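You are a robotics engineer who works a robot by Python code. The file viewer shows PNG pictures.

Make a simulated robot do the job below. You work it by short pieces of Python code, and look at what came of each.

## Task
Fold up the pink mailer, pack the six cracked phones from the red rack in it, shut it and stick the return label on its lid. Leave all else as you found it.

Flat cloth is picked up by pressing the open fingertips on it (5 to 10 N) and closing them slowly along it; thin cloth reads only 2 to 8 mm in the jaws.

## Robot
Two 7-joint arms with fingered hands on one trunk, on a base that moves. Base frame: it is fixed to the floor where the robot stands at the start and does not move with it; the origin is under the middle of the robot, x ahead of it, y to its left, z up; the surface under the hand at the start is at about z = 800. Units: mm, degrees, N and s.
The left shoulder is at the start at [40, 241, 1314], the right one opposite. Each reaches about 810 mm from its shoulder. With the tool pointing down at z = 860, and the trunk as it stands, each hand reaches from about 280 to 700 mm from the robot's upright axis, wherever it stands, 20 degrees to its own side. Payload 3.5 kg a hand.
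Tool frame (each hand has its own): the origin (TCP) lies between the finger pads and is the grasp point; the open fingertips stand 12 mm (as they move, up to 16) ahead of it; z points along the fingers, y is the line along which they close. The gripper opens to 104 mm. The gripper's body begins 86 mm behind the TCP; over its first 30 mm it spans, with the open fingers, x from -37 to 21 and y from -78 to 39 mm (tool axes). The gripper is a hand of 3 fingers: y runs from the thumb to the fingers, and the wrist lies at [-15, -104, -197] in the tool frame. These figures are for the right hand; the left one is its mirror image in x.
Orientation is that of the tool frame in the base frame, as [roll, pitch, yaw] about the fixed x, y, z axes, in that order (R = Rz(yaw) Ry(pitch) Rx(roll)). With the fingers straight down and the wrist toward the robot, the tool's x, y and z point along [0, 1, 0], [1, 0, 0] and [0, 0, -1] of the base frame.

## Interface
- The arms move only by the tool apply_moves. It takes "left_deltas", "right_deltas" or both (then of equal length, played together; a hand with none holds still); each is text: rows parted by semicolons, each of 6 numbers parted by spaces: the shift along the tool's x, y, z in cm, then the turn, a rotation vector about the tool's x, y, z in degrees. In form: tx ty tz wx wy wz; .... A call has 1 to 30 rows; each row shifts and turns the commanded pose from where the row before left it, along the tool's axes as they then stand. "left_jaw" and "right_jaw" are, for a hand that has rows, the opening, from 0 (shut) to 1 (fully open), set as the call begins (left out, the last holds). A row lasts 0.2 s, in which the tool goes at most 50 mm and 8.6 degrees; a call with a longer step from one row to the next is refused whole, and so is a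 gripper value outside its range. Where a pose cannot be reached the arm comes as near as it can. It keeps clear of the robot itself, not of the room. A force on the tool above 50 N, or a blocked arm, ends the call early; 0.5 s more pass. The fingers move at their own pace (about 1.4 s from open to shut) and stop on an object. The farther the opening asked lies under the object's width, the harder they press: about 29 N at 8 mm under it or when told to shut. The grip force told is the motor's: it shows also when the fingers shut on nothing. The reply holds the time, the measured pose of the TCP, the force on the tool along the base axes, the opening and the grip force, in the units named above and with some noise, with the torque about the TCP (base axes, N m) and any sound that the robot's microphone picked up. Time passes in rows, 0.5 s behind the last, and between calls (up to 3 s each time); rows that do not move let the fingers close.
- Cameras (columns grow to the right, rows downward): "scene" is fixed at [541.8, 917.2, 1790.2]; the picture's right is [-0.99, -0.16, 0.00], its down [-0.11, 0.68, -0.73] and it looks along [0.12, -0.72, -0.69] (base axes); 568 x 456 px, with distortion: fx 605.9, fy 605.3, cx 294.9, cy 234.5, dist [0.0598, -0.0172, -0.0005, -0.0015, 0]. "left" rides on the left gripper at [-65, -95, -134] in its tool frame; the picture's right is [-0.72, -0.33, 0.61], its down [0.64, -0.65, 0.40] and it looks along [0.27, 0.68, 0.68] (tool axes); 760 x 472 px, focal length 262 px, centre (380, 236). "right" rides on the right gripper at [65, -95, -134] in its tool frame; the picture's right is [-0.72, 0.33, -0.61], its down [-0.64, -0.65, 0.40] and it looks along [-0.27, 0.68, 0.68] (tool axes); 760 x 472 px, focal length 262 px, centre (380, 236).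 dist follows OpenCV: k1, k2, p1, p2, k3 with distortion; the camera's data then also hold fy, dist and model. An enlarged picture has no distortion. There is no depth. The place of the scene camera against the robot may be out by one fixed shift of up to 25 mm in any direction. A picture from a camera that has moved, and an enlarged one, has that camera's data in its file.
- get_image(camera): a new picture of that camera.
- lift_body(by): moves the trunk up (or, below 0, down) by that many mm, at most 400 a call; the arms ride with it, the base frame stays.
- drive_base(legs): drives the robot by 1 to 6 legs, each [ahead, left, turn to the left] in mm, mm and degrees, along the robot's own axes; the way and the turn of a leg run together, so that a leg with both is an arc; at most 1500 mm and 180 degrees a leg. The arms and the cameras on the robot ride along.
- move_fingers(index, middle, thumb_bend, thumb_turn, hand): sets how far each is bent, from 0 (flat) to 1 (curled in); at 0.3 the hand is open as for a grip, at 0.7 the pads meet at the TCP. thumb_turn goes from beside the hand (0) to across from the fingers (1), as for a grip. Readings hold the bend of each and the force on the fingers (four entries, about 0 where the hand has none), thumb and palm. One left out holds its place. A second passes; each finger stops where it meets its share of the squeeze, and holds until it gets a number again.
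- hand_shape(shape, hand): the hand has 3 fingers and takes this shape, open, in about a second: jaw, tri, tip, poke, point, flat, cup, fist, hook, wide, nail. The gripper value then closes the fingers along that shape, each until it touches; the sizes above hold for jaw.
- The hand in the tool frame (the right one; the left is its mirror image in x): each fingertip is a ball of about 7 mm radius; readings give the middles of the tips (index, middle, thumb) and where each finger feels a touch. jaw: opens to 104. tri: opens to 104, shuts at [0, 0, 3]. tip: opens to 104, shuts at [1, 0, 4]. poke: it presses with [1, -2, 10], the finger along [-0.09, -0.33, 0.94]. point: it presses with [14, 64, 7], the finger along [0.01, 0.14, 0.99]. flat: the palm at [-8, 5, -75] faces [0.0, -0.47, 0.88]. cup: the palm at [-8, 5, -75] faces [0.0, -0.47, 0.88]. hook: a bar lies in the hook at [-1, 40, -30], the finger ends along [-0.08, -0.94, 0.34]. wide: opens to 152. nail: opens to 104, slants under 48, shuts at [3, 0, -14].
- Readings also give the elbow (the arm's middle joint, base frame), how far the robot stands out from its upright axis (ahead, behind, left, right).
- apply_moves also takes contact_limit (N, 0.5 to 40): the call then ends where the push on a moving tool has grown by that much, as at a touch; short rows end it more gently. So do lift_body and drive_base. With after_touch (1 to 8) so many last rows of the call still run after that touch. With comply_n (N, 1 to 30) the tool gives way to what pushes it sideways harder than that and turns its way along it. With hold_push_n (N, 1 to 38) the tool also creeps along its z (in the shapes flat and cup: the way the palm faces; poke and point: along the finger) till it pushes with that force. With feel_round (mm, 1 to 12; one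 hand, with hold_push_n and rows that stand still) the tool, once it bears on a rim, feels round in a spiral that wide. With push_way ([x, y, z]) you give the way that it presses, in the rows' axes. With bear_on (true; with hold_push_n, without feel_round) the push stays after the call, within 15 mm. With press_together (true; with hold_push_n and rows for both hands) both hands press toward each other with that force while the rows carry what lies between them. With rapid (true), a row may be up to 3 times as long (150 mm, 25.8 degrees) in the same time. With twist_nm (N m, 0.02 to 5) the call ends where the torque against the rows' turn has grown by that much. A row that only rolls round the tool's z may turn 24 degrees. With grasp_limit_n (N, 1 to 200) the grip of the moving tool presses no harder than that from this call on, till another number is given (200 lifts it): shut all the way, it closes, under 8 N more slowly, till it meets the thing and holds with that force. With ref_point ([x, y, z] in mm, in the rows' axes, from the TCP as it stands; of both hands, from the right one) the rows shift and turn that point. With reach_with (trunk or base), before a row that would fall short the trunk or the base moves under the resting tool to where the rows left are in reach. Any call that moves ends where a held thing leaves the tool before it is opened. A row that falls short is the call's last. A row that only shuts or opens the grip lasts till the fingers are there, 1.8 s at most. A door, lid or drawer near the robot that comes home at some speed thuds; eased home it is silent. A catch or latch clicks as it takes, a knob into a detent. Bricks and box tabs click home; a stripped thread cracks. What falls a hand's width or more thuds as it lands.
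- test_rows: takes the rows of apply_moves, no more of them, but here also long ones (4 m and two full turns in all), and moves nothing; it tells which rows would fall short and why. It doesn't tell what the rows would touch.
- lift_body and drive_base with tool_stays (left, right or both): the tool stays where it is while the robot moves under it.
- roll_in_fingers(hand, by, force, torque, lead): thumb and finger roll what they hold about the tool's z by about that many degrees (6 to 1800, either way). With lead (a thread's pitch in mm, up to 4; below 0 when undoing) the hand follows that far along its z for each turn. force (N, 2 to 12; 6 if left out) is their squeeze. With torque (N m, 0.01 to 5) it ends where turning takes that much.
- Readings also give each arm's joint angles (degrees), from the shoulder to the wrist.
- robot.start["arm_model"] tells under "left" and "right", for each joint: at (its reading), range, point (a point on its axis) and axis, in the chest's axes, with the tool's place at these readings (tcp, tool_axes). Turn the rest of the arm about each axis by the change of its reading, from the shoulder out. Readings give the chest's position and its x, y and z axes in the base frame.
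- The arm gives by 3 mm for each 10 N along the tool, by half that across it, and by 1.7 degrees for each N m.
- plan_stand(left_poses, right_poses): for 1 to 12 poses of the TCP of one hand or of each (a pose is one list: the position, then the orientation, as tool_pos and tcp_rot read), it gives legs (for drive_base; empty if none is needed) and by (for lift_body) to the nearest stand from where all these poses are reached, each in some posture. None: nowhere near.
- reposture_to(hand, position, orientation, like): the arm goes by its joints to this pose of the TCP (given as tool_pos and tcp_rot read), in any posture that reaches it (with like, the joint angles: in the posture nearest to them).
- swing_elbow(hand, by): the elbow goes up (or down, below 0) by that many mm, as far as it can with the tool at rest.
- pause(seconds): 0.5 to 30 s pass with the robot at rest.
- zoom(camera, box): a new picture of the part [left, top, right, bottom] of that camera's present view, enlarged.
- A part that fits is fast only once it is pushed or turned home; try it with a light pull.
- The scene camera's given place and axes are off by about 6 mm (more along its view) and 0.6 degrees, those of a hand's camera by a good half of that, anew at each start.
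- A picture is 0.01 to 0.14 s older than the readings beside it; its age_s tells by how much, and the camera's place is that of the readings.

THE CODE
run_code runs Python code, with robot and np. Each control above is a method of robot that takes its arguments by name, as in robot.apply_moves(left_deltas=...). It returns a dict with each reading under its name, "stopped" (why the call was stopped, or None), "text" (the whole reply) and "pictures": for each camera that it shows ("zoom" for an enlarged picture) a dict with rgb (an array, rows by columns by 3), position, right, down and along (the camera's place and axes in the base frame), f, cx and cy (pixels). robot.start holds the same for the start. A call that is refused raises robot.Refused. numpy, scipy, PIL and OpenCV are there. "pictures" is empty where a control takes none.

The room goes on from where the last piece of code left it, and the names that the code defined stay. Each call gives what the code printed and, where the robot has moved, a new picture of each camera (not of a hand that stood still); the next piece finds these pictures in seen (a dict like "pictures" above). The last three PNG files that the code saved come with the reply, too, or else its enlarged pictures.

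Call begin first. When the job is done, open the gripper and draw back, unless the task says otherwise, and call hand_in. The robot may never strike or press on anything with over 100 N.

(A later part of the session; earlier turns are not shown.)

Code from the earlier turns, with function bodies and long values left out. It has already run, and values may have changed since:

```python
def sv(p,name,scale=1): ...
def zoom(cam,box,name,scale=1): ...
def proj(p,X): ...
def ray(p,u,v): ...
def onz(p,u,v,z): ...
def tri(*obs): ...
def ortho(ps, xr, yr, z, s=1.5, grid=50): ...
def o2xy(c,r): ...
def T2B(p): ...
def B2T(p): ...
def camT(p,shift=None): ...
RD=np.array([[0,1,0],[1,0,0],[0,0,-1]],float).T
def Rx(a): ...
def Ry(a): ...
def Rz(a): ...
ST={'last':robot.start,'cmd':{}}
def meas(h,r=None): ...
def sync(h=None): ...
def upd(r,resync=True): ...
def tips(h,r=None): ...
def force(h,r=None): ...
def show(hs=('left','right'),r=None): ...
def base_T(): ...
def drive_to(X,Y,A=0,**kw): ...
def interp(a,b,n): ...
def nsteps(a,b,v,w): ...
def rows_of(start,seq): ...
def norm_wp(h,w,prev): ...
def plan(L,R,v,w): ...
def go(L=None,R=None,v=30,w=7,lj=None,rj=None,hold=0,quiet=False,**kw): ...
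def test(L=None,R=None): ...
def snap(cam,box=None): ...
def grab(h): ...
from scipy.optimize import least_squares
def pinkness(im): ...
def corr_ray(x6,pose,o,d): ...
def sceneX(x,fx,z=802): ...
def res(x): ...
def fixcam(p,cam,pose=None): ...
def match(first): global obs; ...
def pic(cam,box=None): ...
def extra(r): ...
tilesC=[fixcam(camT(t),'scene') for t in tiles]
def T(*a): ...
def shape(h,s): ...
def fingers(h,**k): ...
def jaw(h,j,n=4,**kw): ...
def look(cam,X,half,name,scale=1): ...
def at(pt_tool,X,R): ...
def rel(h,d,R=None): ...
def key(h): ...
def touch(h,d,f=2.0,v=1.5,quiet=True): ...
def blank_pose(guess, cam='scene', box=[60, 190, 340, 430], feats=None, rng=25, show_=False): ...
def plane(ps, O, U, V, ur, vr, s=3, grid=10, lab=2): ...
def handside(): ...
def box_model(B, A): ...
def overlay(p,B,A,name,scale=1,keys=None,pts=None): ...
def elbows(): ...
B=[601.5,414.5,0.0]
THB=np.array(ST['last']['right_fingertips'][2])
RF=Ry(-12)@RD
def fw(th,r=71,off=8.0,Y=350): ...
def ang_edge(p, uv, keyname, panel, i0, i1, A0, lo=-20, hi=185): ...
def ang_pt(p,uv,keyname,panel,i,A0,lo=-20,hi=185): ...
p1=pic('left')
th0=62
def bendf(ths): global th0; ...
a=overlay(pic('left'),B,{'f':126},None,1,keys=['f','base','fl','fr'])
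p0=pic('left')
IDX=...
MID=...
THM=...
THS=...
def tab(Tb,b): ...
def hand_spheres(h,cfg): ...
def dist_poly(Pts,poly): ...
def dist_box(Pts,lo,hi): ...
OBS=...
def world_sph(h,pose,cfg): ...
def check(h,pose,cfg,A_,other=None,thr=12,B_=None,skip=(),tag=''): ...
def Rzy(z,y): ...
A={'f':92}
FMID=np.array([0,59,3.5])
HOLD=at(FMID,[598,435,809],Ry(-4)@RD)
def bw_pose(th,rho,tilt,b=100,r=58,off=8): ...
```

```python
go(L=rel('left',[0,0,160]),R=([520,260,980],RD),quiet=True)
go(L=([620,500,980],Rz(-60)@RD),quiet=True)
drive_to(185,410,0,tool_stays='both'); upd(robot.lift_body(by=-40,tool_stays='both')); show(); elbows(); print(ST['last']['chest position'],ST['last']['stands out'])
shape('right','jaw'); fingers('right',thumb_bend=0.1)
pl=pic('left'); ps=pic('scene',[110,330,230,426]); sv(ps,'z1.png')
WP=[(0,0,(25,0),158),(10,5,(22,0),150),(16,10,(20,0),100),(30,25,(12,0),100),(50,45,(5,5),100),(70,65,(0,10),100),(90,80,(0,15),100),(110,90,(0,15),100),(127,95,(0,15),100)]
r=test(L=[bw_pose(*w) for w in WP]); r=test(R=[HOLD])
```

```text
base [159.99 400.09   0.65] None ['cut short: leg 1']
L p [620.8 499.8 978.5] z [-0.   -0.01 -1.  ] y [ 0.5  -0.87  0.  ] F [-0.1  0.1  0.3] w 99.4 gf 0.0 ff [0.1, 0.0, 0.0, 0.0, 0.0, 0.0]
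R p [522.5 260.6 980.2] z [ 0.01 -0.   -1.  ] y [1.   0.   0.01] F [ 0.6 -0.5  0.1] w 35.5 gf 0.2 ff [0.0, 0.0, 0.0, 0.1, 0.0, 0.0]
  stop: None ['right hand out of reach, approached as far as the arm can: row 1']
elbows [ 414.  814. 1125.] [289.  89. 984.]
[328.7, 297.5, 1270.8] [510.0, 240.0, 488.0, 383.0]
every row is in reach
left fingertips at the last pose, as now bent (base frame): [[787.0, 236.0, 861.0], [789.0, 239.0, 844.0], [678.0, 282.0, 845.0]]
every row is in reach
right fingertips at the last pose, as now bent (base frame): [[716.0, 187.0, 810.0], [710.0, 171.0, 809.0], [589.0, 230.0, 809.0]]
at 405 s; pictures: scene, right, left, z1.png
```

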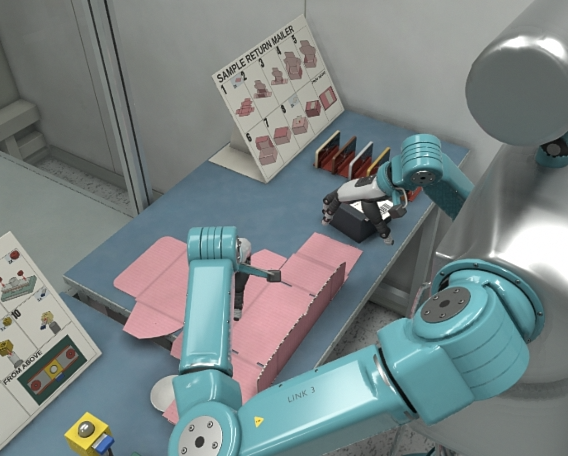

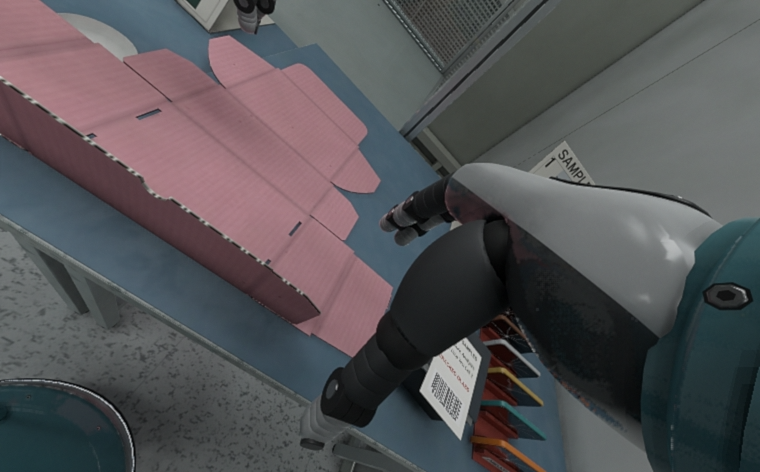

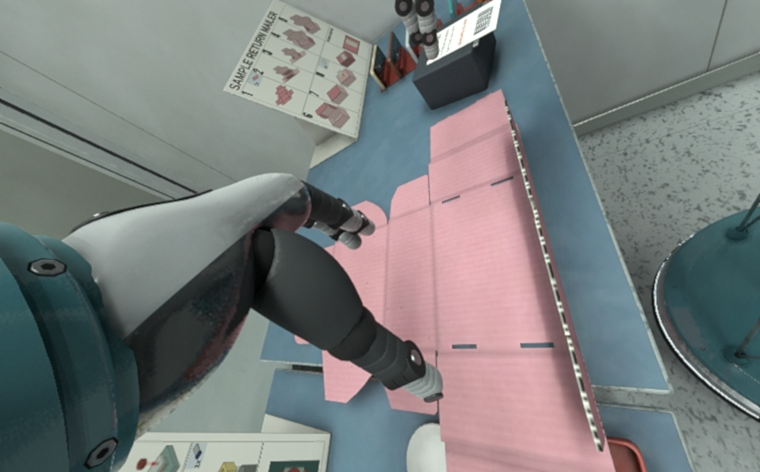

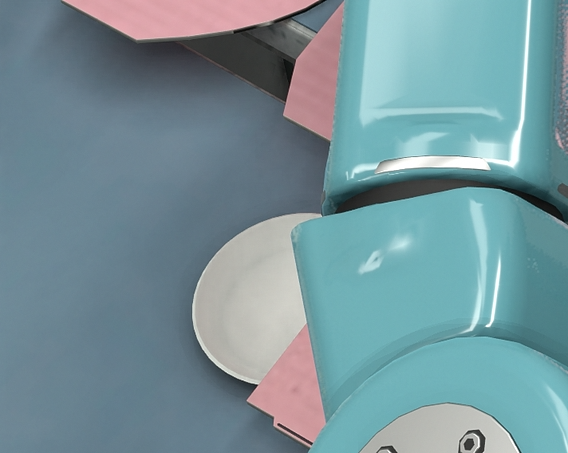

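```python
OBS['dish']=((655,598,760),(736,678,776))
def arm_clear(h='left'):
    r=ST['last']; e=B2T(r[h+'_elbow']); p,R=meas(h); w=p+R@[15 if h=='left' else -15,-104,-197]
    s=B2T(r['chest position'])+B2T(r['chest axes'][1])*(240 if h=='left' else -240)
    pts=np.vstack([np.linspace(s,e,12),np.linspace(e,w,12)])
    d={k:round(float(dist_box(pts,*v).min()-55)) for k,v in OBS.items()}
    d={k:v for k,v in d.items() if v<90}; print(h,'elbow',e.round(0),'wrist',w.round(0),d); return min(list(d.values())+[99])
def settle(h,pose,n=2,tol=0.8):
    # remove the steady offset between aim and measured pose (free air only)
    for i in range(n):
        r=upd(robot.pause(seconds=0.5),False); m=meas(h); e=pose[0]-m[0]
        if np.linalg.norm(e)<tol: break
        ST['cmd'][h]=m; go(**{key(h):pose},v=5,quiet=True)
    ST['cmd'][h]=pose
sync()
go(L=([660,580,960],Rz(-75)@Ry(-25)@RD),quiet=True); arm_clear()
go(R=[(HOLD[0]+[0,0,130],HOLD[1]),(HOLD[0]+[0,0,12],HOLD[1])],v=20,quiet=True)
touch('right',[0,0,-20]); 
for i in range(4):
    go(R=rel('right',[0,0,-2]),v=1,hold=3,quiet=True)
    if force('right')[2]>15: break
show('right'); print(tips('right'))
shape('left','jaw'); fingers('left',thumb_bend=0.5); print(ST['last']['left_fingertips'])
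p_=bw_pose(0,0,(25,0),190,off=9)
go(L=(p_[0]+[0,0,70],p_[1]),v=20,quiet=True); arm_clear()
```

```text
left elbow [ 364.  845. 1102.] wrist [ 628.  754. 1096.] {'tower': 1}
R p [536.9 433.7 810.9] z [ 0.07 -0.   -1.  ] y [ 1.   -0.    0.07] F [-0.6  0.2  0.6] w 118.8 gf 0.1 ff [0.0, 1.0, 0.0, 0.0, 0.0, 0.0]
  stop: stopped in row 12 (right hand): the force on the tool changed by as much as was asked; the commanded pose now lies on the row's line, as far along as the tool got ['right_touch: [-, [-9.3, 61.4, 10.7], -]']
R p [536.4 434.3 808.1] z [ 0.1  0.  -1. ] y [ 1.   -0.01  0.1 ] F [-3.9 -1.5 11.8] w 118.8 gf 6.0 ff [0.0, 11.7, 0.0, 0.0, 0.1, 0.0]
  stop: None ['right_touch: [-, [-9.8, 61.7, 10.8], -]']
[[594.86 439.97 810.63]
 [595.29 422.37 810.25]
 [461.54 433.69 805.75]]
[[-5.6, 59.0, 3.3], [10.5, 58.9, 3.7], [-4.4, -33.9, 3.1]]
left elbow [ 448.  777. 1135.] wrist [ 717.  717. 1098.] {'tower': 33}
at 426 s; pictures: scene, right, left
```

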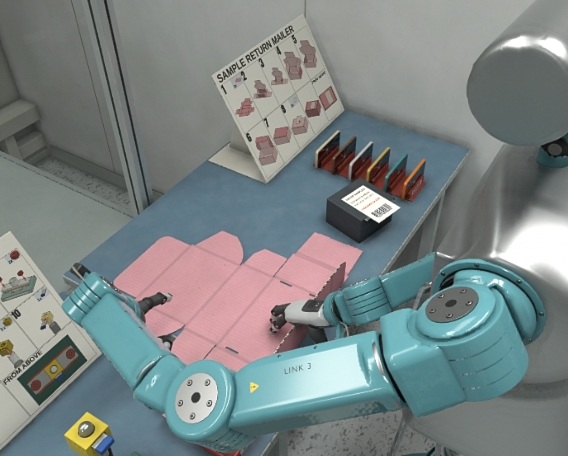

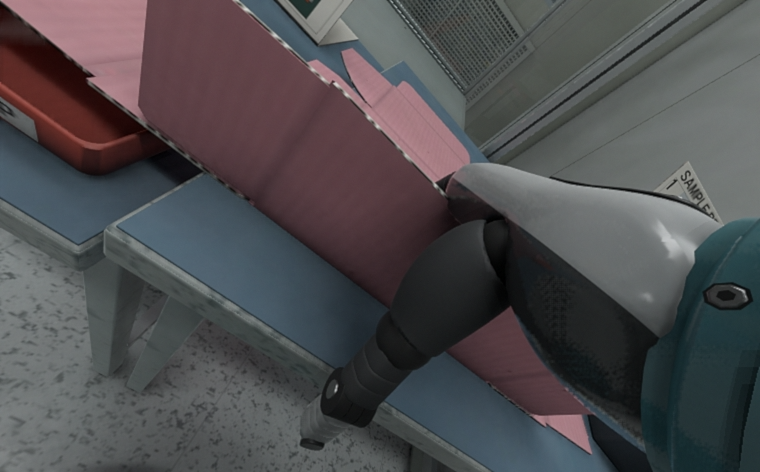

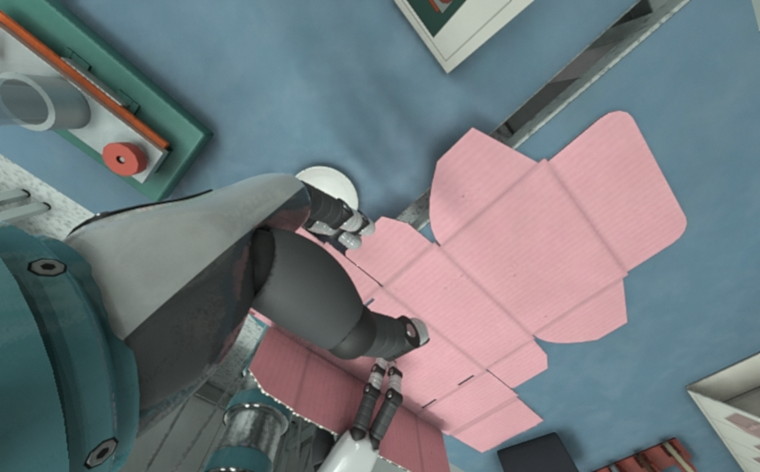

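```python
c=ST['cmd']['right']
r=upd(robot.swing_elbow(hand='left',by=80),False); print(r['stopped'],extra(r)); arm_clear()
for dz in (40,15,0):
    go(L=(p_[0]+[0,0,dz],p_[1]),v=10,quiet=True)
    if arm_clear()<15: break
else:
    p2=bw_pose(0,0,(25,0),153,off=11)
    go(L=bw_pose(0,0,(25,0),188,off=11),v=5,quiet=True); settle('left',ST['cmd']['left'])
    go(L=p2,v=4,contact_limit=3); print(tips('left')); arm_clear()
go(R=rel('right',[0,0,-2.5]),v=1,hold=3)
```

```text
None ['right_touch: [-, [-10.1, 61.6, 10.1], -]']
left elbow [ 472.  788. 1214.] wrist [ 718.  716. 1097.] {'tower': 51}
left elbow [ 473.  776. 1194.] wrist [ 716.  716. 1067.] {'tower': 40}
left elbow [ 475.  761. 1179.] wrist [ 717.  717. 1040.] {'tower': 35}
left elbow [ 477.  747. 1164.] wrist [ 717.  718. 1027.] {'tower': 37}
L p [731.4 554.6 843.8] z [ 0.   -0.91 -0.42] y [-0.    0.42 -0.91] F [0.3 1.  0. ] w 77.6 gf 0.2 ff [0.4, 0.1, 0.1, 0.0, 0.1, 0.1]
  stop: stopped in row 9 (left hand): the force on the tool changed by as much as was asked; the commanded pose now lies on the row's line, as far along as the tool got ['left_touch: [[-6.3, 46.4, -10.4], -, -]', 'right_touch: [-, [-9.8, 63.0, 11.2], -]']
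[[738.23 576.04 789.49]
 [720.93 576.   788.82]
 [735.86 537.49 873.24]]
left elbow [ 479.  737. 1161.] wrist [ 716.  689. 1021.] {'tower': 54}
R p [538.9 434.7 806.6] z [ 0.11 -0.   -0.99] y [ 0.99 -0.01  0.11] F [-1.1 -0.5  5. ] w 118.8 gf 2.2 ff [0.1, 4.9, 0.0, 0.1, 0.0, 0.0]
  stop: None ['left_touch: [[-7.1, 46.6, -10.5], -, -]', 'right_touch: [-, [-10.2, 62.2, 10.9], -]']
at 436 s; pictures: scene, left
```

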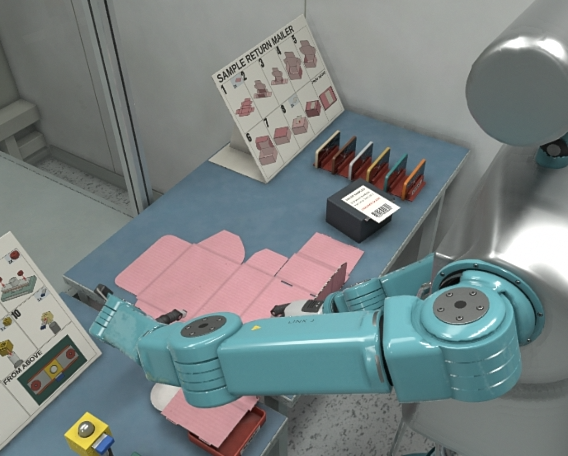

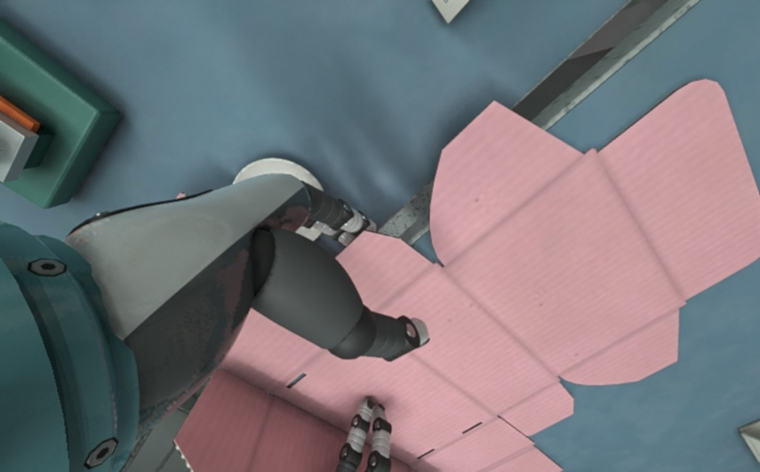

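```python
def bear(h,f,n=8,way=None):
    kw={'push_way':list(way)} if way is not None else {}
    r=go(**{key(h):(None,None)},hold=n,hold_push_n=f,bear_on=True,quiet=True,**kw); return r
bear('right',15); show('right')
def bwX(Y,z,tilt,rho=0,X=729):
    R=bw_pose(0,rho,(tilt,0))[1]; return at([2.5,59,3.5],[X,Y,z],R)
go(L=[bwX(568,800,22),bwX(558,812,18)],v=3,w=2,hold=2); print(tips('left'))
go(L=[bwX(535,812,16,5),bwX(514,812,15,8)],v=3,w=2,hold=2); print(tips('left')); show('right')
overlay(pic('scene',[90,210,370,435]),B,{'f':92,'b':16},'z1.png',1.6);
```

```text
R p [538.5 437.3 804.7] z [ 0.13  0.   -0.99] y [ 0.99 -0.01  0.13] F [-4.4 -0.9 13.6] w 118.8 gf 6.4 ff [0.1, 13.1, 0.1, 0.0, 0.1, 0.4]
  stop: None ['left_touch: [[-7.2, 46.0, -9.9], -, -]', 'right_still pressing with: 15', 'right_touch: [-, [-9.1, 61.6, 10.1], -]']
L p [731.6 544.  870.2] z [ 0.   -0.95 -0.31] y [-0.    0.31 -0.95] F [ 0.3  1.9 -0.6] w 78.1 gf 0.7 ff [1.2, 0.0, 0.0, 0.1, 0.0, 0.0]
  stop: None ['left_touch: [[-7.6, 44.0, -19.0], -, -]', 'right_still pressing with: 15', 'right_touch: [-, [-10.1, 61.5, 10.6], -]']
[[737.54 559.51 812.35]
 [720.84 558.4  813.03]
 [736.17 530.67 901.51]]
L p [725.7 505.8 869.9] z [ 0.04 -0.96 -0.27] y [ 0.13  0.27 -0.95] F [ 1.3  5.4 -1. ] w 79.2 gf 2.0 ff [2.2, 2.9, 0.0, 0.0, 0.0, 0.1]
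  stop: None ['left_touch: [[-5.5, 56.3, 6.2], [10.5, 57.9, 6.8], -]', 'right_still pressing with: 15', 'right_touch: [[5.6, 58.5, 8.0], [-9.7, 66.6, 9.4], -]']
[[740.2  520.19 812.99]
 [723.15 518.41 809.33]
 [725.58 493.66 902.  ]]
R p [540.8 436.2 803.7] z [ 0.13 -0.   -0.99] y [ 0.99 -0.01  0.13] F [-2.5 -2.9 14. ] w 119.3 gf 6.9 ff [0.8, 12.8, 0.0, 0.0, 0.1, 0.7]
  stop: None ['left_touch: [[-5.5, 56.3, 6.2], [10.5, 57.9, 6.8], -]', 'right_still pressing with: 15', 'right_touch: [[5.6, 58.5, 8.0], [-9.7, 66.6, 9.4], -]']
at 444 s; pictures: scene, right, left, z1.png
```

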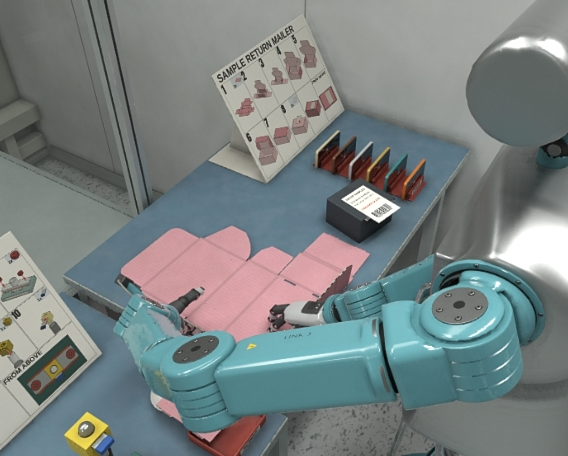

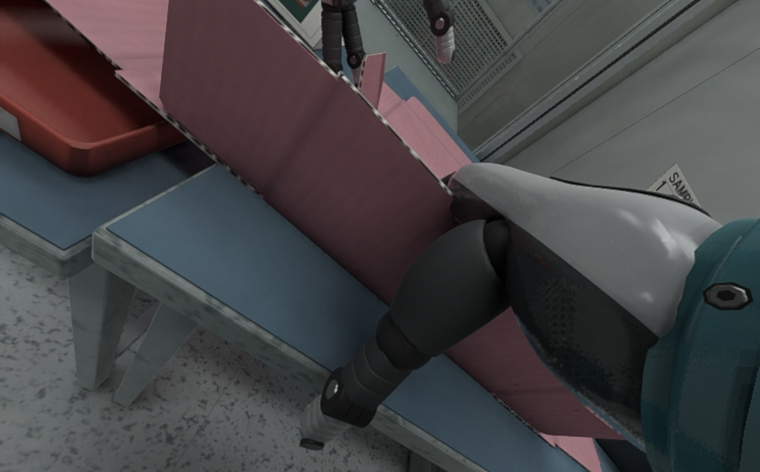

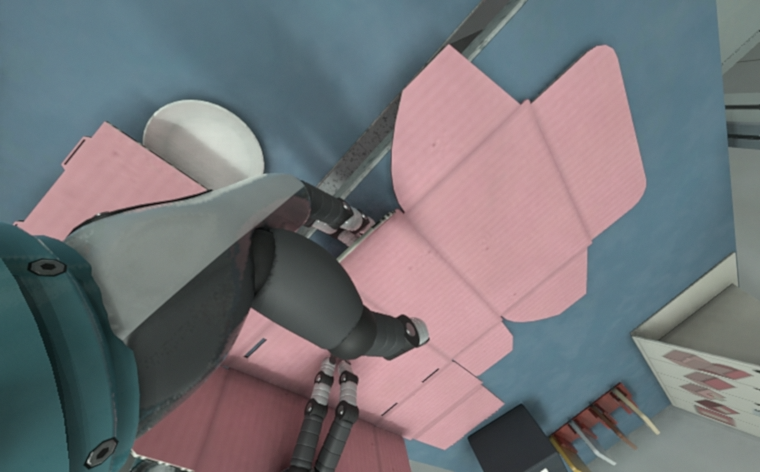

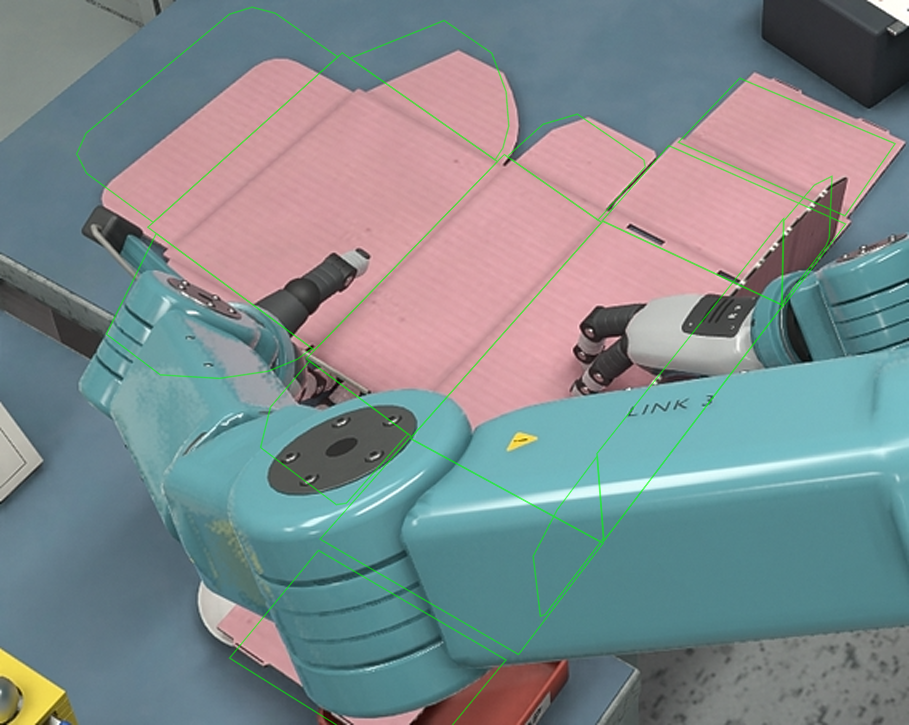

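```python
go(L=[bwX(545,815,16,5),bwX(592,830,25,0),bwX(600,880,35,0)],v=6,w=3,hold=2); arm_clear()
pl=pic('left'); ps=pic('scene',[90,210,370,435])
sv(ortho(pl,(480,1000),(120,720),802,1.6,50),'z1.png')
overlay(pl,B,{'f':92,'bl':28},'z2.png',1.4);
```

```text
L p [731.8 569.  931.5] z [ 0.   -0.82 -0.58] y [-0.    0.58 -0.82] F [-0.4  0.1  0.1] w 77.8 gf 0.1 ff [0.0, 0.1, 0.0, 0.0, 0.1, 0.1]
  stop: None ['right_still pressing with: 15', 'right_touch: [[6.2, 57.9, 8.1], [-11.0, 67.2, 10.2], -]']
left elbow [ 485.  771. 1243.] wrist [ 717.  670. 1130.] {}
at 449 s; pictures: scene, left, z1.png, z2.png
```

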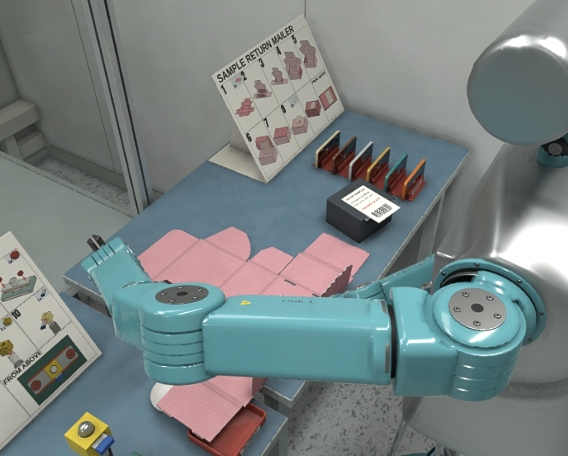

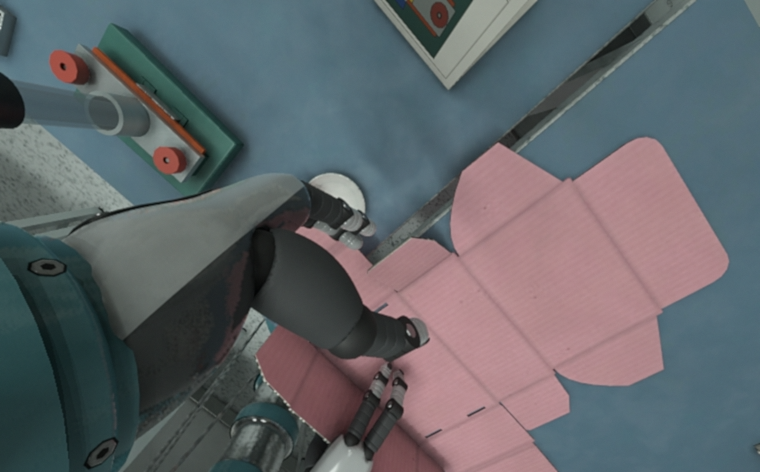

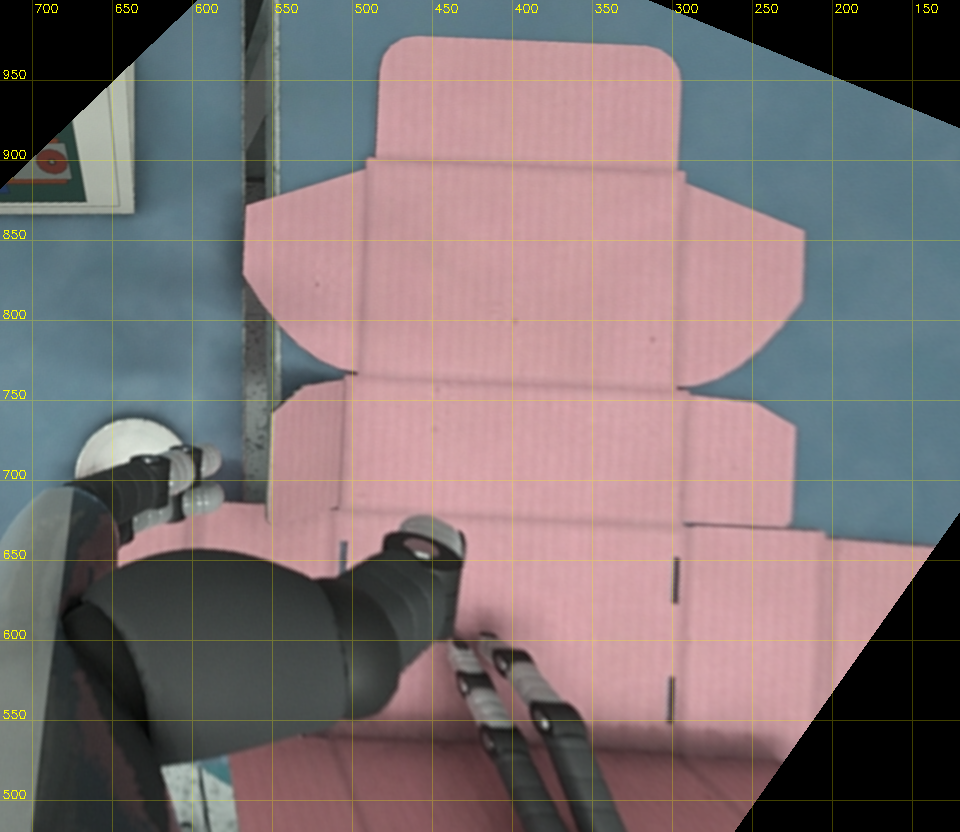

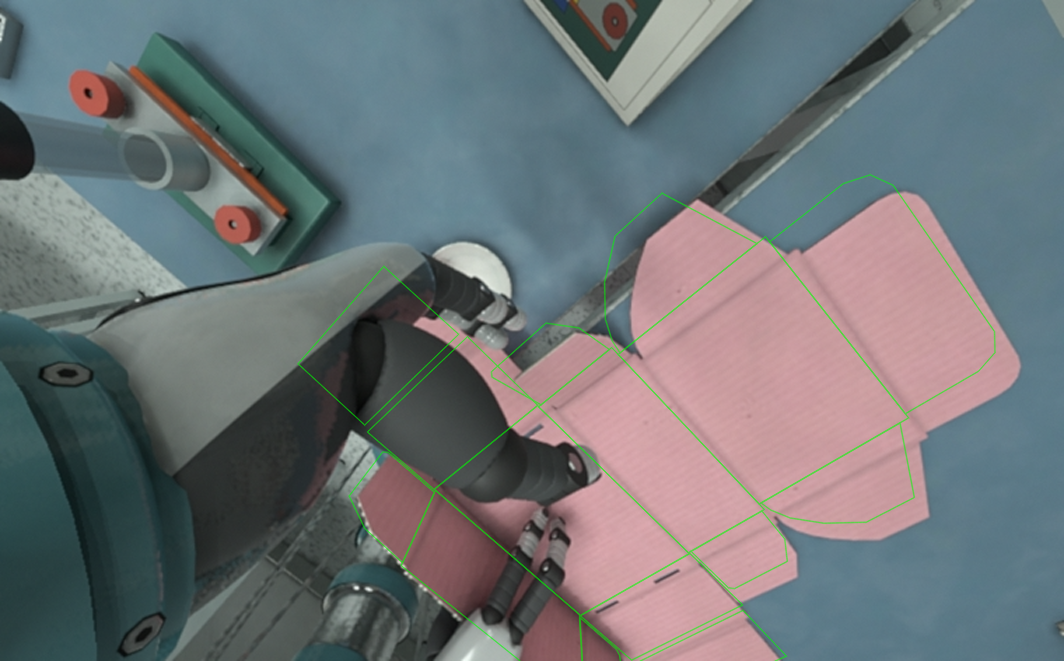

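```python
def fit(obs_,B0,A0,free,fitB=True):
    # obs_: (pic,scale,u,v,panel,vertex index or (i,j) edge)
    def unpack(x): return (list(x[:3]) if fitB else list(B0)), {**A0,**{k:x[3+i] for i,k in enumerate(free)}}
    def rs(x):
        B_,A_=unpack(x); P,_=box_model(B_,A_); out=[]
        for p,s,u,v,pn,i in obs_:
            o,d=ray(p,(u+0.5)/s-0.5,(v+0.5)/s-0.5)
            if isinstance(i,tuple):
                a,b=P[pn][i[0]],P[pn][i[1]]; n=np.cross(b-a,d); n/=np.linalg.norm(n); out+=[(a-o)@n,0,0]
            else: out+=list(np.cross(P[pn][i]-o,d))
        out+=list((x[:3]-np.array(B0[:3]))*0.03)+list((x[3:]-np.array([A0.get(k,0) for k in free]))*0.005)
        return np.array(out)
    s=least_squares(rs,np.array(list(B0[:3])+[A0.get(k,0) for k in free],float)); B_,A_=unpack(s.x)
    print('B',np.round(B_,1),{k:round(float(A_[k]),1) for k in free},'res',np.linalg.norm(s.fun[:3*len(obs_)].reshape(-1,3),axis=1).round(1))
    return [float(b) for b in B_],{k:float(v) for k,v in A_.items()}
B,A=fit([(pl,1.4,578,334,'bl',3),(pl,1.4,519,379,'bl',2),(pl,1.4,797,549,'br',3),(pl,1.4,928,517,'dr',5),(pl,1.4,699,200,'dl',5),(pl,1.4,700,562,'base',1),(pl,1.4,556,407,'base',2),(pl,1.4,360,499,'fl',3)],[605,402,-2.5],{'f':92,'bl':28},['bl','f'])
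sv(np.hstack([overlay(ps,B,A,None,1),overlay(pl,B,A,None,1)[:453]]),'z1.png')
```

```text
B [610.7 404.5  -2. ] {'bl': 36.3, 'f': 82.5} res [ 1.4  0.7 16.4  7.   3.1  3.7  1.3  0.8]
at 449 s; pictures: z1.png
```

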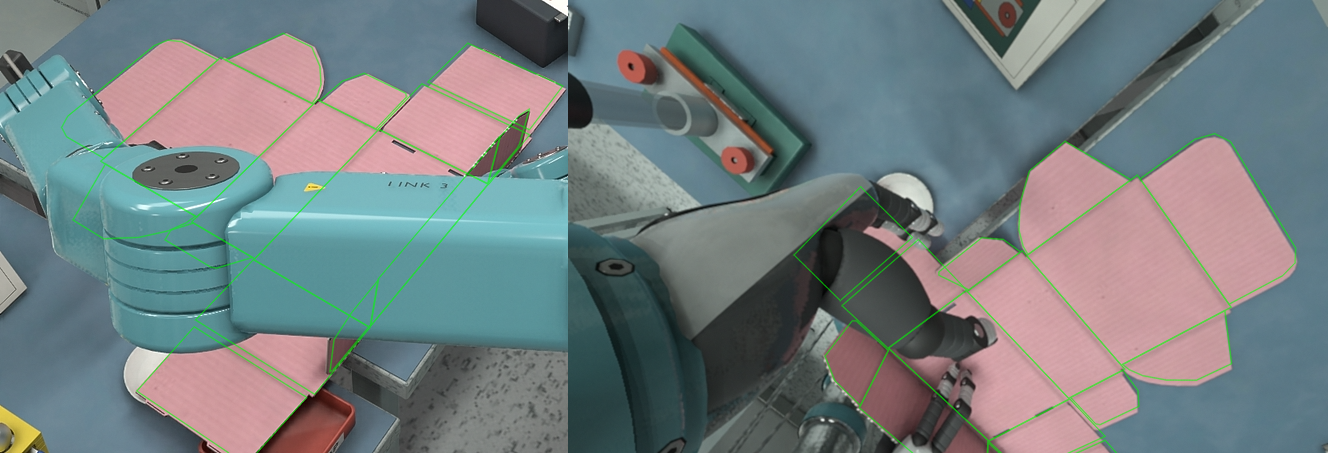

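```python
B,A=fit([(pl,1.4,578,334,'bl',3),(pl,1.4,519,379,'bl',2),(pl,1.4,797,549,'br',4),(pl,1.4,797,577,'br',3),(pl,1.4,928,517,'dr',5),(pl,1.4,699,200,'dl',5),(pl,1.4,700,562,'base',1),(pl,1.4,556,407,'base',2),(pl,1.4,360,499,'fl',3),(ps,1,470,46,'ir',2),(ps,1,565,89,'ir',1),(ps,1,287,33,'dr',5)],[605,402,-2.5],{'f':92,'bl':28},['bl','f'])
pz=pic('scene',[300,175,410,285]); p0z=tilesC[0]
sv(np.hstack([ortho(pz,(500,740),(0,240),801,2,50),ortho(p0z,(500,740),(0,240),801,2,50)]),'z1.png')
```

```text
B [608.5 404.3  -2.6] {'bl': 34.6, 'f': 82.9} res [1.3 0.3 1.9 4.3 2.8 1.  1.4 1.3 1.4 3.2 2.3 0.6]
at 449 s; pictures: z1.png
```

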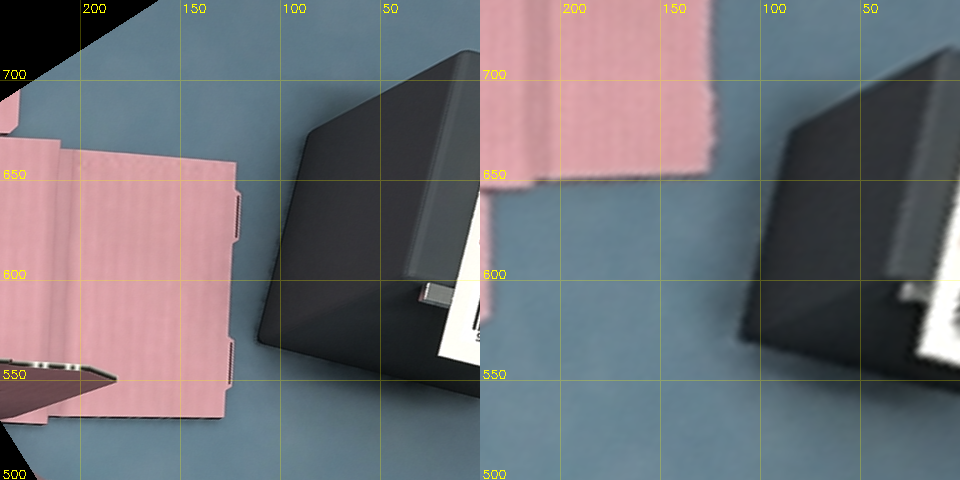

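```python
def ear_pose(ear,th,phi,sl=0,s=52,t=22,B_=None):
    P,F=box_model(B_ or B,{ear[0]:th,ear:phi}); o,e,ne,d=F[ear]
    z=-e*np.cos(np.radians(sl))-d*np.sin(np.radians(sl))
    return at([0,0,3],o+d*s+e*t,Rzy(z,-ne))
PATH=[(0,48,0),(15,46,0),(30,40,0),(45,25,3),(60,5,10),(75,-12,18),(90,-20,24),(105,-20,27),(118,-20,29),(128,-20,30)]
HC=(meas('right'),(0.3,0.3,0.1))
for th,ph,sl in PATH:
    ps_=ear_pose('bl',th,ph,sl); check('left',ps_,(0.7,0.7,0.7),{**A,'b':th,'bl':ph},HC,skip=('bl',),thr=25,tag='L %d w%s'%(th,(ps_[0]+ps_[1]@[15,-104,-197]).round(0)))
check('right',HC[0],HC[1],{**A,'b':130},tag='R')
r=test(L=[ear_pose('bl',0,35,0,t=80)]+[ear_pose('bl',*w) for w in PATH])
```

```text
L 0 w[ 724.  576. 1036.] ind/b 14; mid/b 14; thu/b 15; ind/table 5; mid/table 4; thu/table 16
L 15 w[ 663.  587. 1035.] ind/b 14; mid/b 14; thu/b 15; ind/table 19; mid/table 13
L 30 w[ 610.  614. 1012.] ind/b 14; mid/b 14; thu/b 15; mid/table 19
L 45 w[592. 669. 968.] ind/b 14; mid/b 15; thu/b 15; mid/table 19
L 60 w[623. 722. 925.] ind/b 13; mid/b 16; thu/b 15; mid/table 21
L 75 w[666. 742. 912.] ind/b 12; mid/b 17; thu/b 15; wri/tower 24
L 90 w[669. 742. 921.] ind/b 12; mid/b 19; thu/b 15
L 105 w[635. 740. 919.] ind/b 12; mid/b 19; thu/b 15; wri/tower 22
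L 118 w[606. 738. 908.] ind/b 12; mid/b 19; thu/b 15; wri/tower 24
L 128 w[586. 738. 893.] ind/b 11; mid/b 20; thu/b 15; wri/tower 24
R ind/base -0; mid/base -1; pal/f 1; ind/table 2; mid/table 1; thu/table 8
every row is in reach
left fingertips at the last pose, as now bent (base frame): [[836.0, 208.0, 885.0], [849.0, 209.0, 875.0], [787.0, 265.0, 830.0]]
at 449 s; pictures: scene
```

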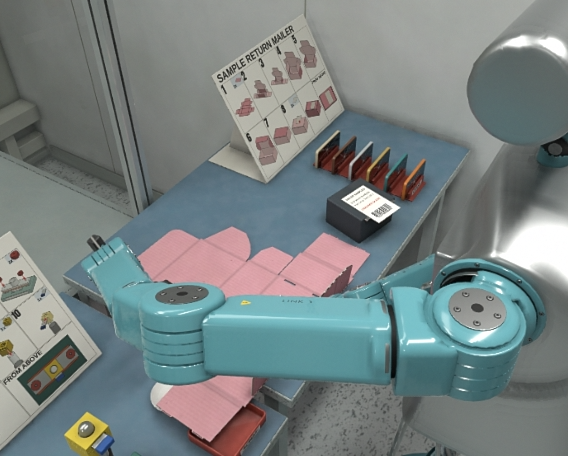

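```python
PATH=[(0,48,0),(15,46,0),(30,40,0),(45,28,6),(60,10,18),(75,-8,30),(90,-16,37),(105,-18,39),(118,-18,40),(128,-18,40)]
for th,ph,sl in PATH[4:]:
    ps_=ear_pose('bl',th,ph,sl); check('left',ps_,(0.7,0.7,0.7),{**A,'b':th,'bl':ph},HC,skip=('bl','b'),thr=30,tag='L %d w%s'%(th,(ps_[0]+ps_[1]@[15,-104,-197]).round(0)))
bear('right',21); show('right')
go(L=ear_pose('bl',0,38,0,t=110),lj=0.17,v=12,hold=5,quiet=True); arm_clear()
go(L=ear_pose('bl',0,36,0,t=82),v=8,quiet=True); settle('left',ST['cmd']['left']); arm_clear()
go(L=[ear_pose('bl',0,36,0,t=45),ear_pose('bl',0,48,0,t=24)],v=4,w=2,hold=2); print(tips('left'))
go(L=(None,None),lj=0.0,grasp_limit_n=16,hold=6); print(tips('left'))
```

```text
L 60 w[621. 706. 957.] ind/dl 26; mid/table 25
L 75 w[658. 724. 955.] ind/lid 29; ind/dl 26; thu/dl 30
L 90 w[646. 721. 961.] ind/lid 29; ind/dl 25; thu/dl 26; pal/dl 28
L 105 w[611. 720. 951.] ind/lid 29; ind/dl 25; thu/dl 24; pal/dl 26
L 118 w[577. 720. 931.] ind/lid 29; ind/dl 25; thu/dl 23; pal/dl 24
L 128 w[557. 721. 908.] ind/lid 29; ind/dl 25; thu/dl 23; pal/dl 24
R p [542.4 435.5 802.8] z [ 0.14  0.   -0.99] y [ 0.99 -0.01  0.14] F [-3.5 -3.  19.9] w 119.3 gf 9.7 ff [1.2, 16.4, 0.0, 0.0, 0.0, 2.0]
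  stop: None ['right_still pressing with: 21', 'right_touch: [[5.3, 58.2, 8.6], [-12.1, 65.9, 8.8], -]']
left elbow [ 487.  750. 1200.] wrist [ 729.  685. 1075.] {'tower': 70, 'card2': 89}
left elbow [ 489.  726. 1178.] wrist [ 730.  671. 1052.] {'tower': 77, 'card2': 87}
L p [738.3 524.1 823.2] z [-0.03 -0.67 -0.75] y [ 0.04  0.74 -0.67] F [-0.7  1.4  2.7] w 17.3 gf 0.0 ff [0.0, 2.8, 0.1, 0.1, 0.0, 0.1]
  stop: None ['left_touch: [-, [10.6, 31.8, 1.8], -]', 'right_still pressing with: 21', 'right_touch: [[5.2, 58.7, 7.2], [-11.4, 65.9, 8.7], -]']
[[744.83 533.47 810.14]
 [727.7  533.41 809.46]
 [737.41 510.33 832.2 ]]
L p [737.4 522.  821.5] z [-0.03 -0.67 -0.74] y [ 0.03  0.74 -0.67] F [-0.9  0.8  0.1] w 2.5 gf 16.0 ff [10.2, 3.2, 0.0, 0.0, 11.5, 0.0]
  stop: None ['left_touch: [[-6.5, 4.0, 4.3], [11.3, 4.7, 3.1], [-0.3, 1.0, 1.9]]', 'right_still pressing with: 21', 'right_touch: [[6.1, 57.1, 8.4], [-10.4, 66.9, 9.0], -]']
[[744.31 524.66 813.09]
 [726.76 528.27 812.46]
 [737.77 517.51 823.66]]
at 461 s; pictures: scene, left
```

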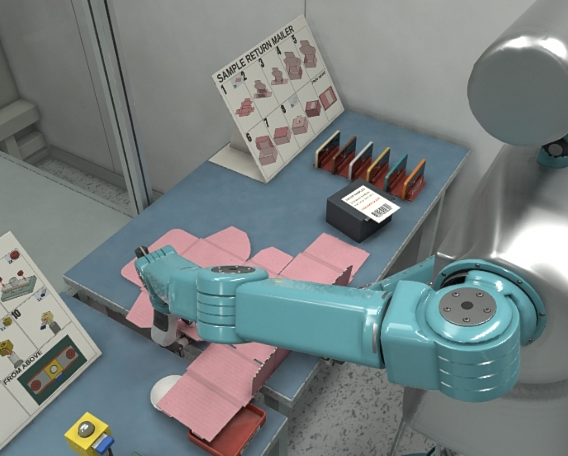

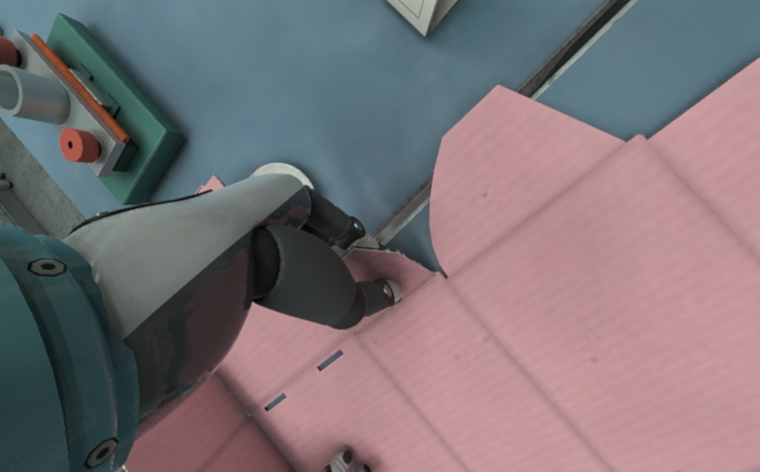

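```python
PA=np.array(PATH,float)
def pth(th): return ear_pose('bl',th,np.interp(th,PA[:,0],PA[:,1]),np.interp(th,PA[:,0],PA[:,2]),t=24)
thb=0
def bendb(ths):
    global thb
    for th in ths:
        r=go(L=[pth(t) for t in np.linspace(thb,th,max(2,int(abs(th-thb)/2.5)+1))[1:]],v=6,w=5,hold=3,quiet=True); thb=th
        print(th,'L',force('left').round(1),ST['last']['left_finger forces'],ST['last']['left_gripper_width'],'R',force('right').round(1),meas('right')[0].round(1))
        if arm_clear()<12 or r['stopped'] or np.linalg.norm(force('left'))>14: return False
    return True
bendb([10,20,32,45,60])
overlay(pic('scene',[90,170,400,420]),B,{**A,'b':thb,'bl':10},'z1.png',1.6);
```

```text
10 L [ 2.2  0.6 -2.5] [10.1, 3.2, 0.0, 0.1, 11.0, 0.0] 2.6 R [-5.4 -2.2 21.1] [542.6 435.5 802.7]
left elbow [ 497.  713. 1203.] wrist [ 685.  584. 1040.] {}
20 L [ 3.6 -1.1 -3.1] [10.7, 3.5, 0.0, 0.0, 11.2, 0.1] 3.8 R [-5.1 -2.  21. ] [542.7 435.8 802.7]
left elbow [ 488.  750. 1204.] wrist [ 645.  597. 1031.] {}
32 L [ 3.1 -0.3 -3. ] [10.9, 2.5, 0.0, 0.1, 10.6, 0.0] 3.3 R [-4.2 -1.4 19.7] [542.7 436.  802.7]
left elbow [ 460.  791. 1174.] wrist [ 609.  620. 1012.] {'tower': 65}
45 L [ 4.  -0.3 -2.6] [13.3, 1.4, 0.0, 0.0, 11.4, 0.1] 2.6 R [-4.9 -2.1 20. ] [542.6 436.  802.7]
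left elbow [ 430.  815. 1145.] wrist [593. 659. 983.] {'tower': 49}
60 L [ 3.1  2.8 -1.9] [17.5, 0.4, 0.0, 0.0, 13.3, 0.1] 2.5 R [-4.4 -2.2 19.8] [542.7 436.  802.7]
left elbow [ 448.  796. 1162.] wrist [621. 708. 959.] {'tower': 24}
at 469 s; pictures: scene, left, z1.png
```

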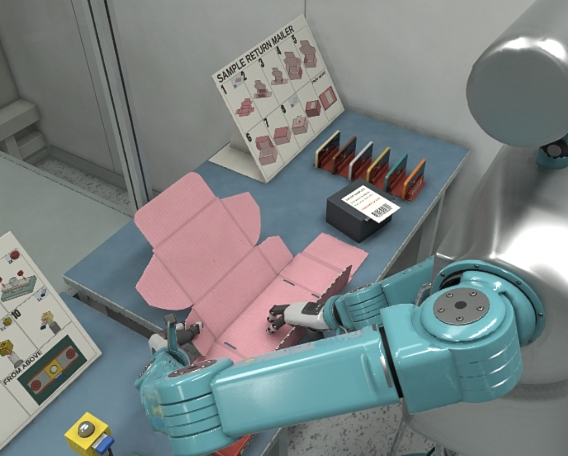

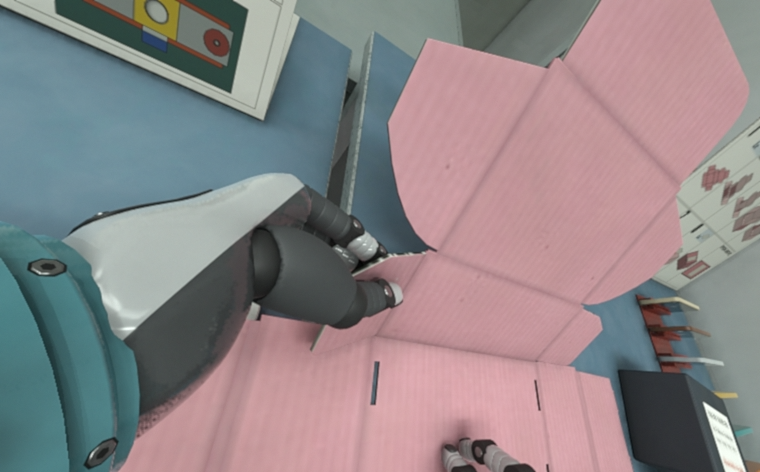

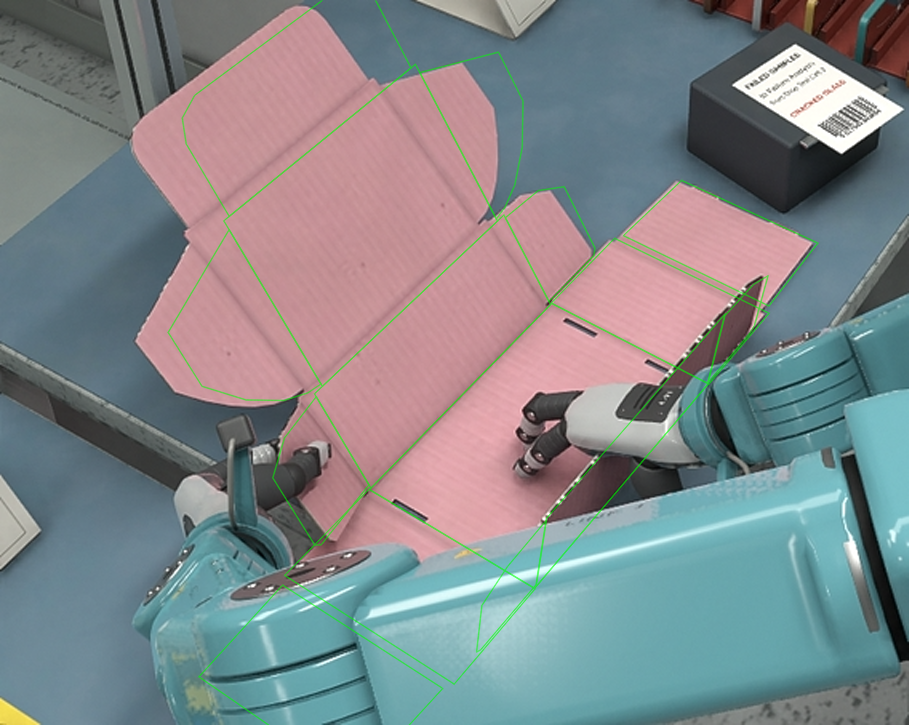

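```python
PATH=[(0,48,0),(15,46,0),(30,40,0),(45,28,6),(60,10,18),(72,-10,32),(85,-27,40),(105,-28,42),(118,-28,42),(135,-28,42)]; PA=np.array(PATH,float)
for th,ph,sl in PATH[5:]:
    ps_=ear_pose('bl',th,ph,sl,t=24); check('left',ps_,(0.7,0.7,0.7),{**A,'b':th,'bl':ph},HC,skip=('bl','b'),thr=26,tag='L %d w%s'%(th,(ps_[0]+ps_[1]@[15,-104,-197]).round(0)))
bendb([68,76,85])
ps=pic('scene',[90,170,400,420]); overlay(ps,B,{**A,'b':80,'bl':0},'z1.png',1.6); pl=pic('left')
```

```text
L 72 w[675. 724. 960.] 
L 85 w[701. 720. 970.] thu/dl 25
L 105 w[642. 719. 968.] thu/dl 23
L 118 w[606. 721. 952.] thu/dl 23
L 135 w[566. 723. 920.] thu/dl 23
68 L [ 3.2  5.2 -2.6] [18.1, 0.2, 0.0, 0.1, 13.8, 0.0] 2.8 R [-3.6 -2.1 19.3] [542.6 436.  802.6]
left elbow [ 470.  760. 1158.] wrist [657. 724. 957.] {'tower': 24}
76 L [ 3.5  5.2 -1.1] [14.4, 1.3, 0.1, 0.1, 13.2, 0.0] 3.4 R [-3.5 -2.2 19.4] [542.7 435.8 802.5]
left elbow [ 471.  736. 1141.] wrist [684. 728. 962.] {'tower': 33}
85 L [ 2.4  5.1 -1.9] [11.0, 2.7, 0.1, 0.1, 13.3, 0.0] 3.0 R [-3.9 -2.4 18.9] [542.7 435.9 802.5]
left elbow [ 473.  715. 1134.] wrist [700. 723. 972.] {'tower': 44}
at 475 s; pictures: scene, left, z1.png
```

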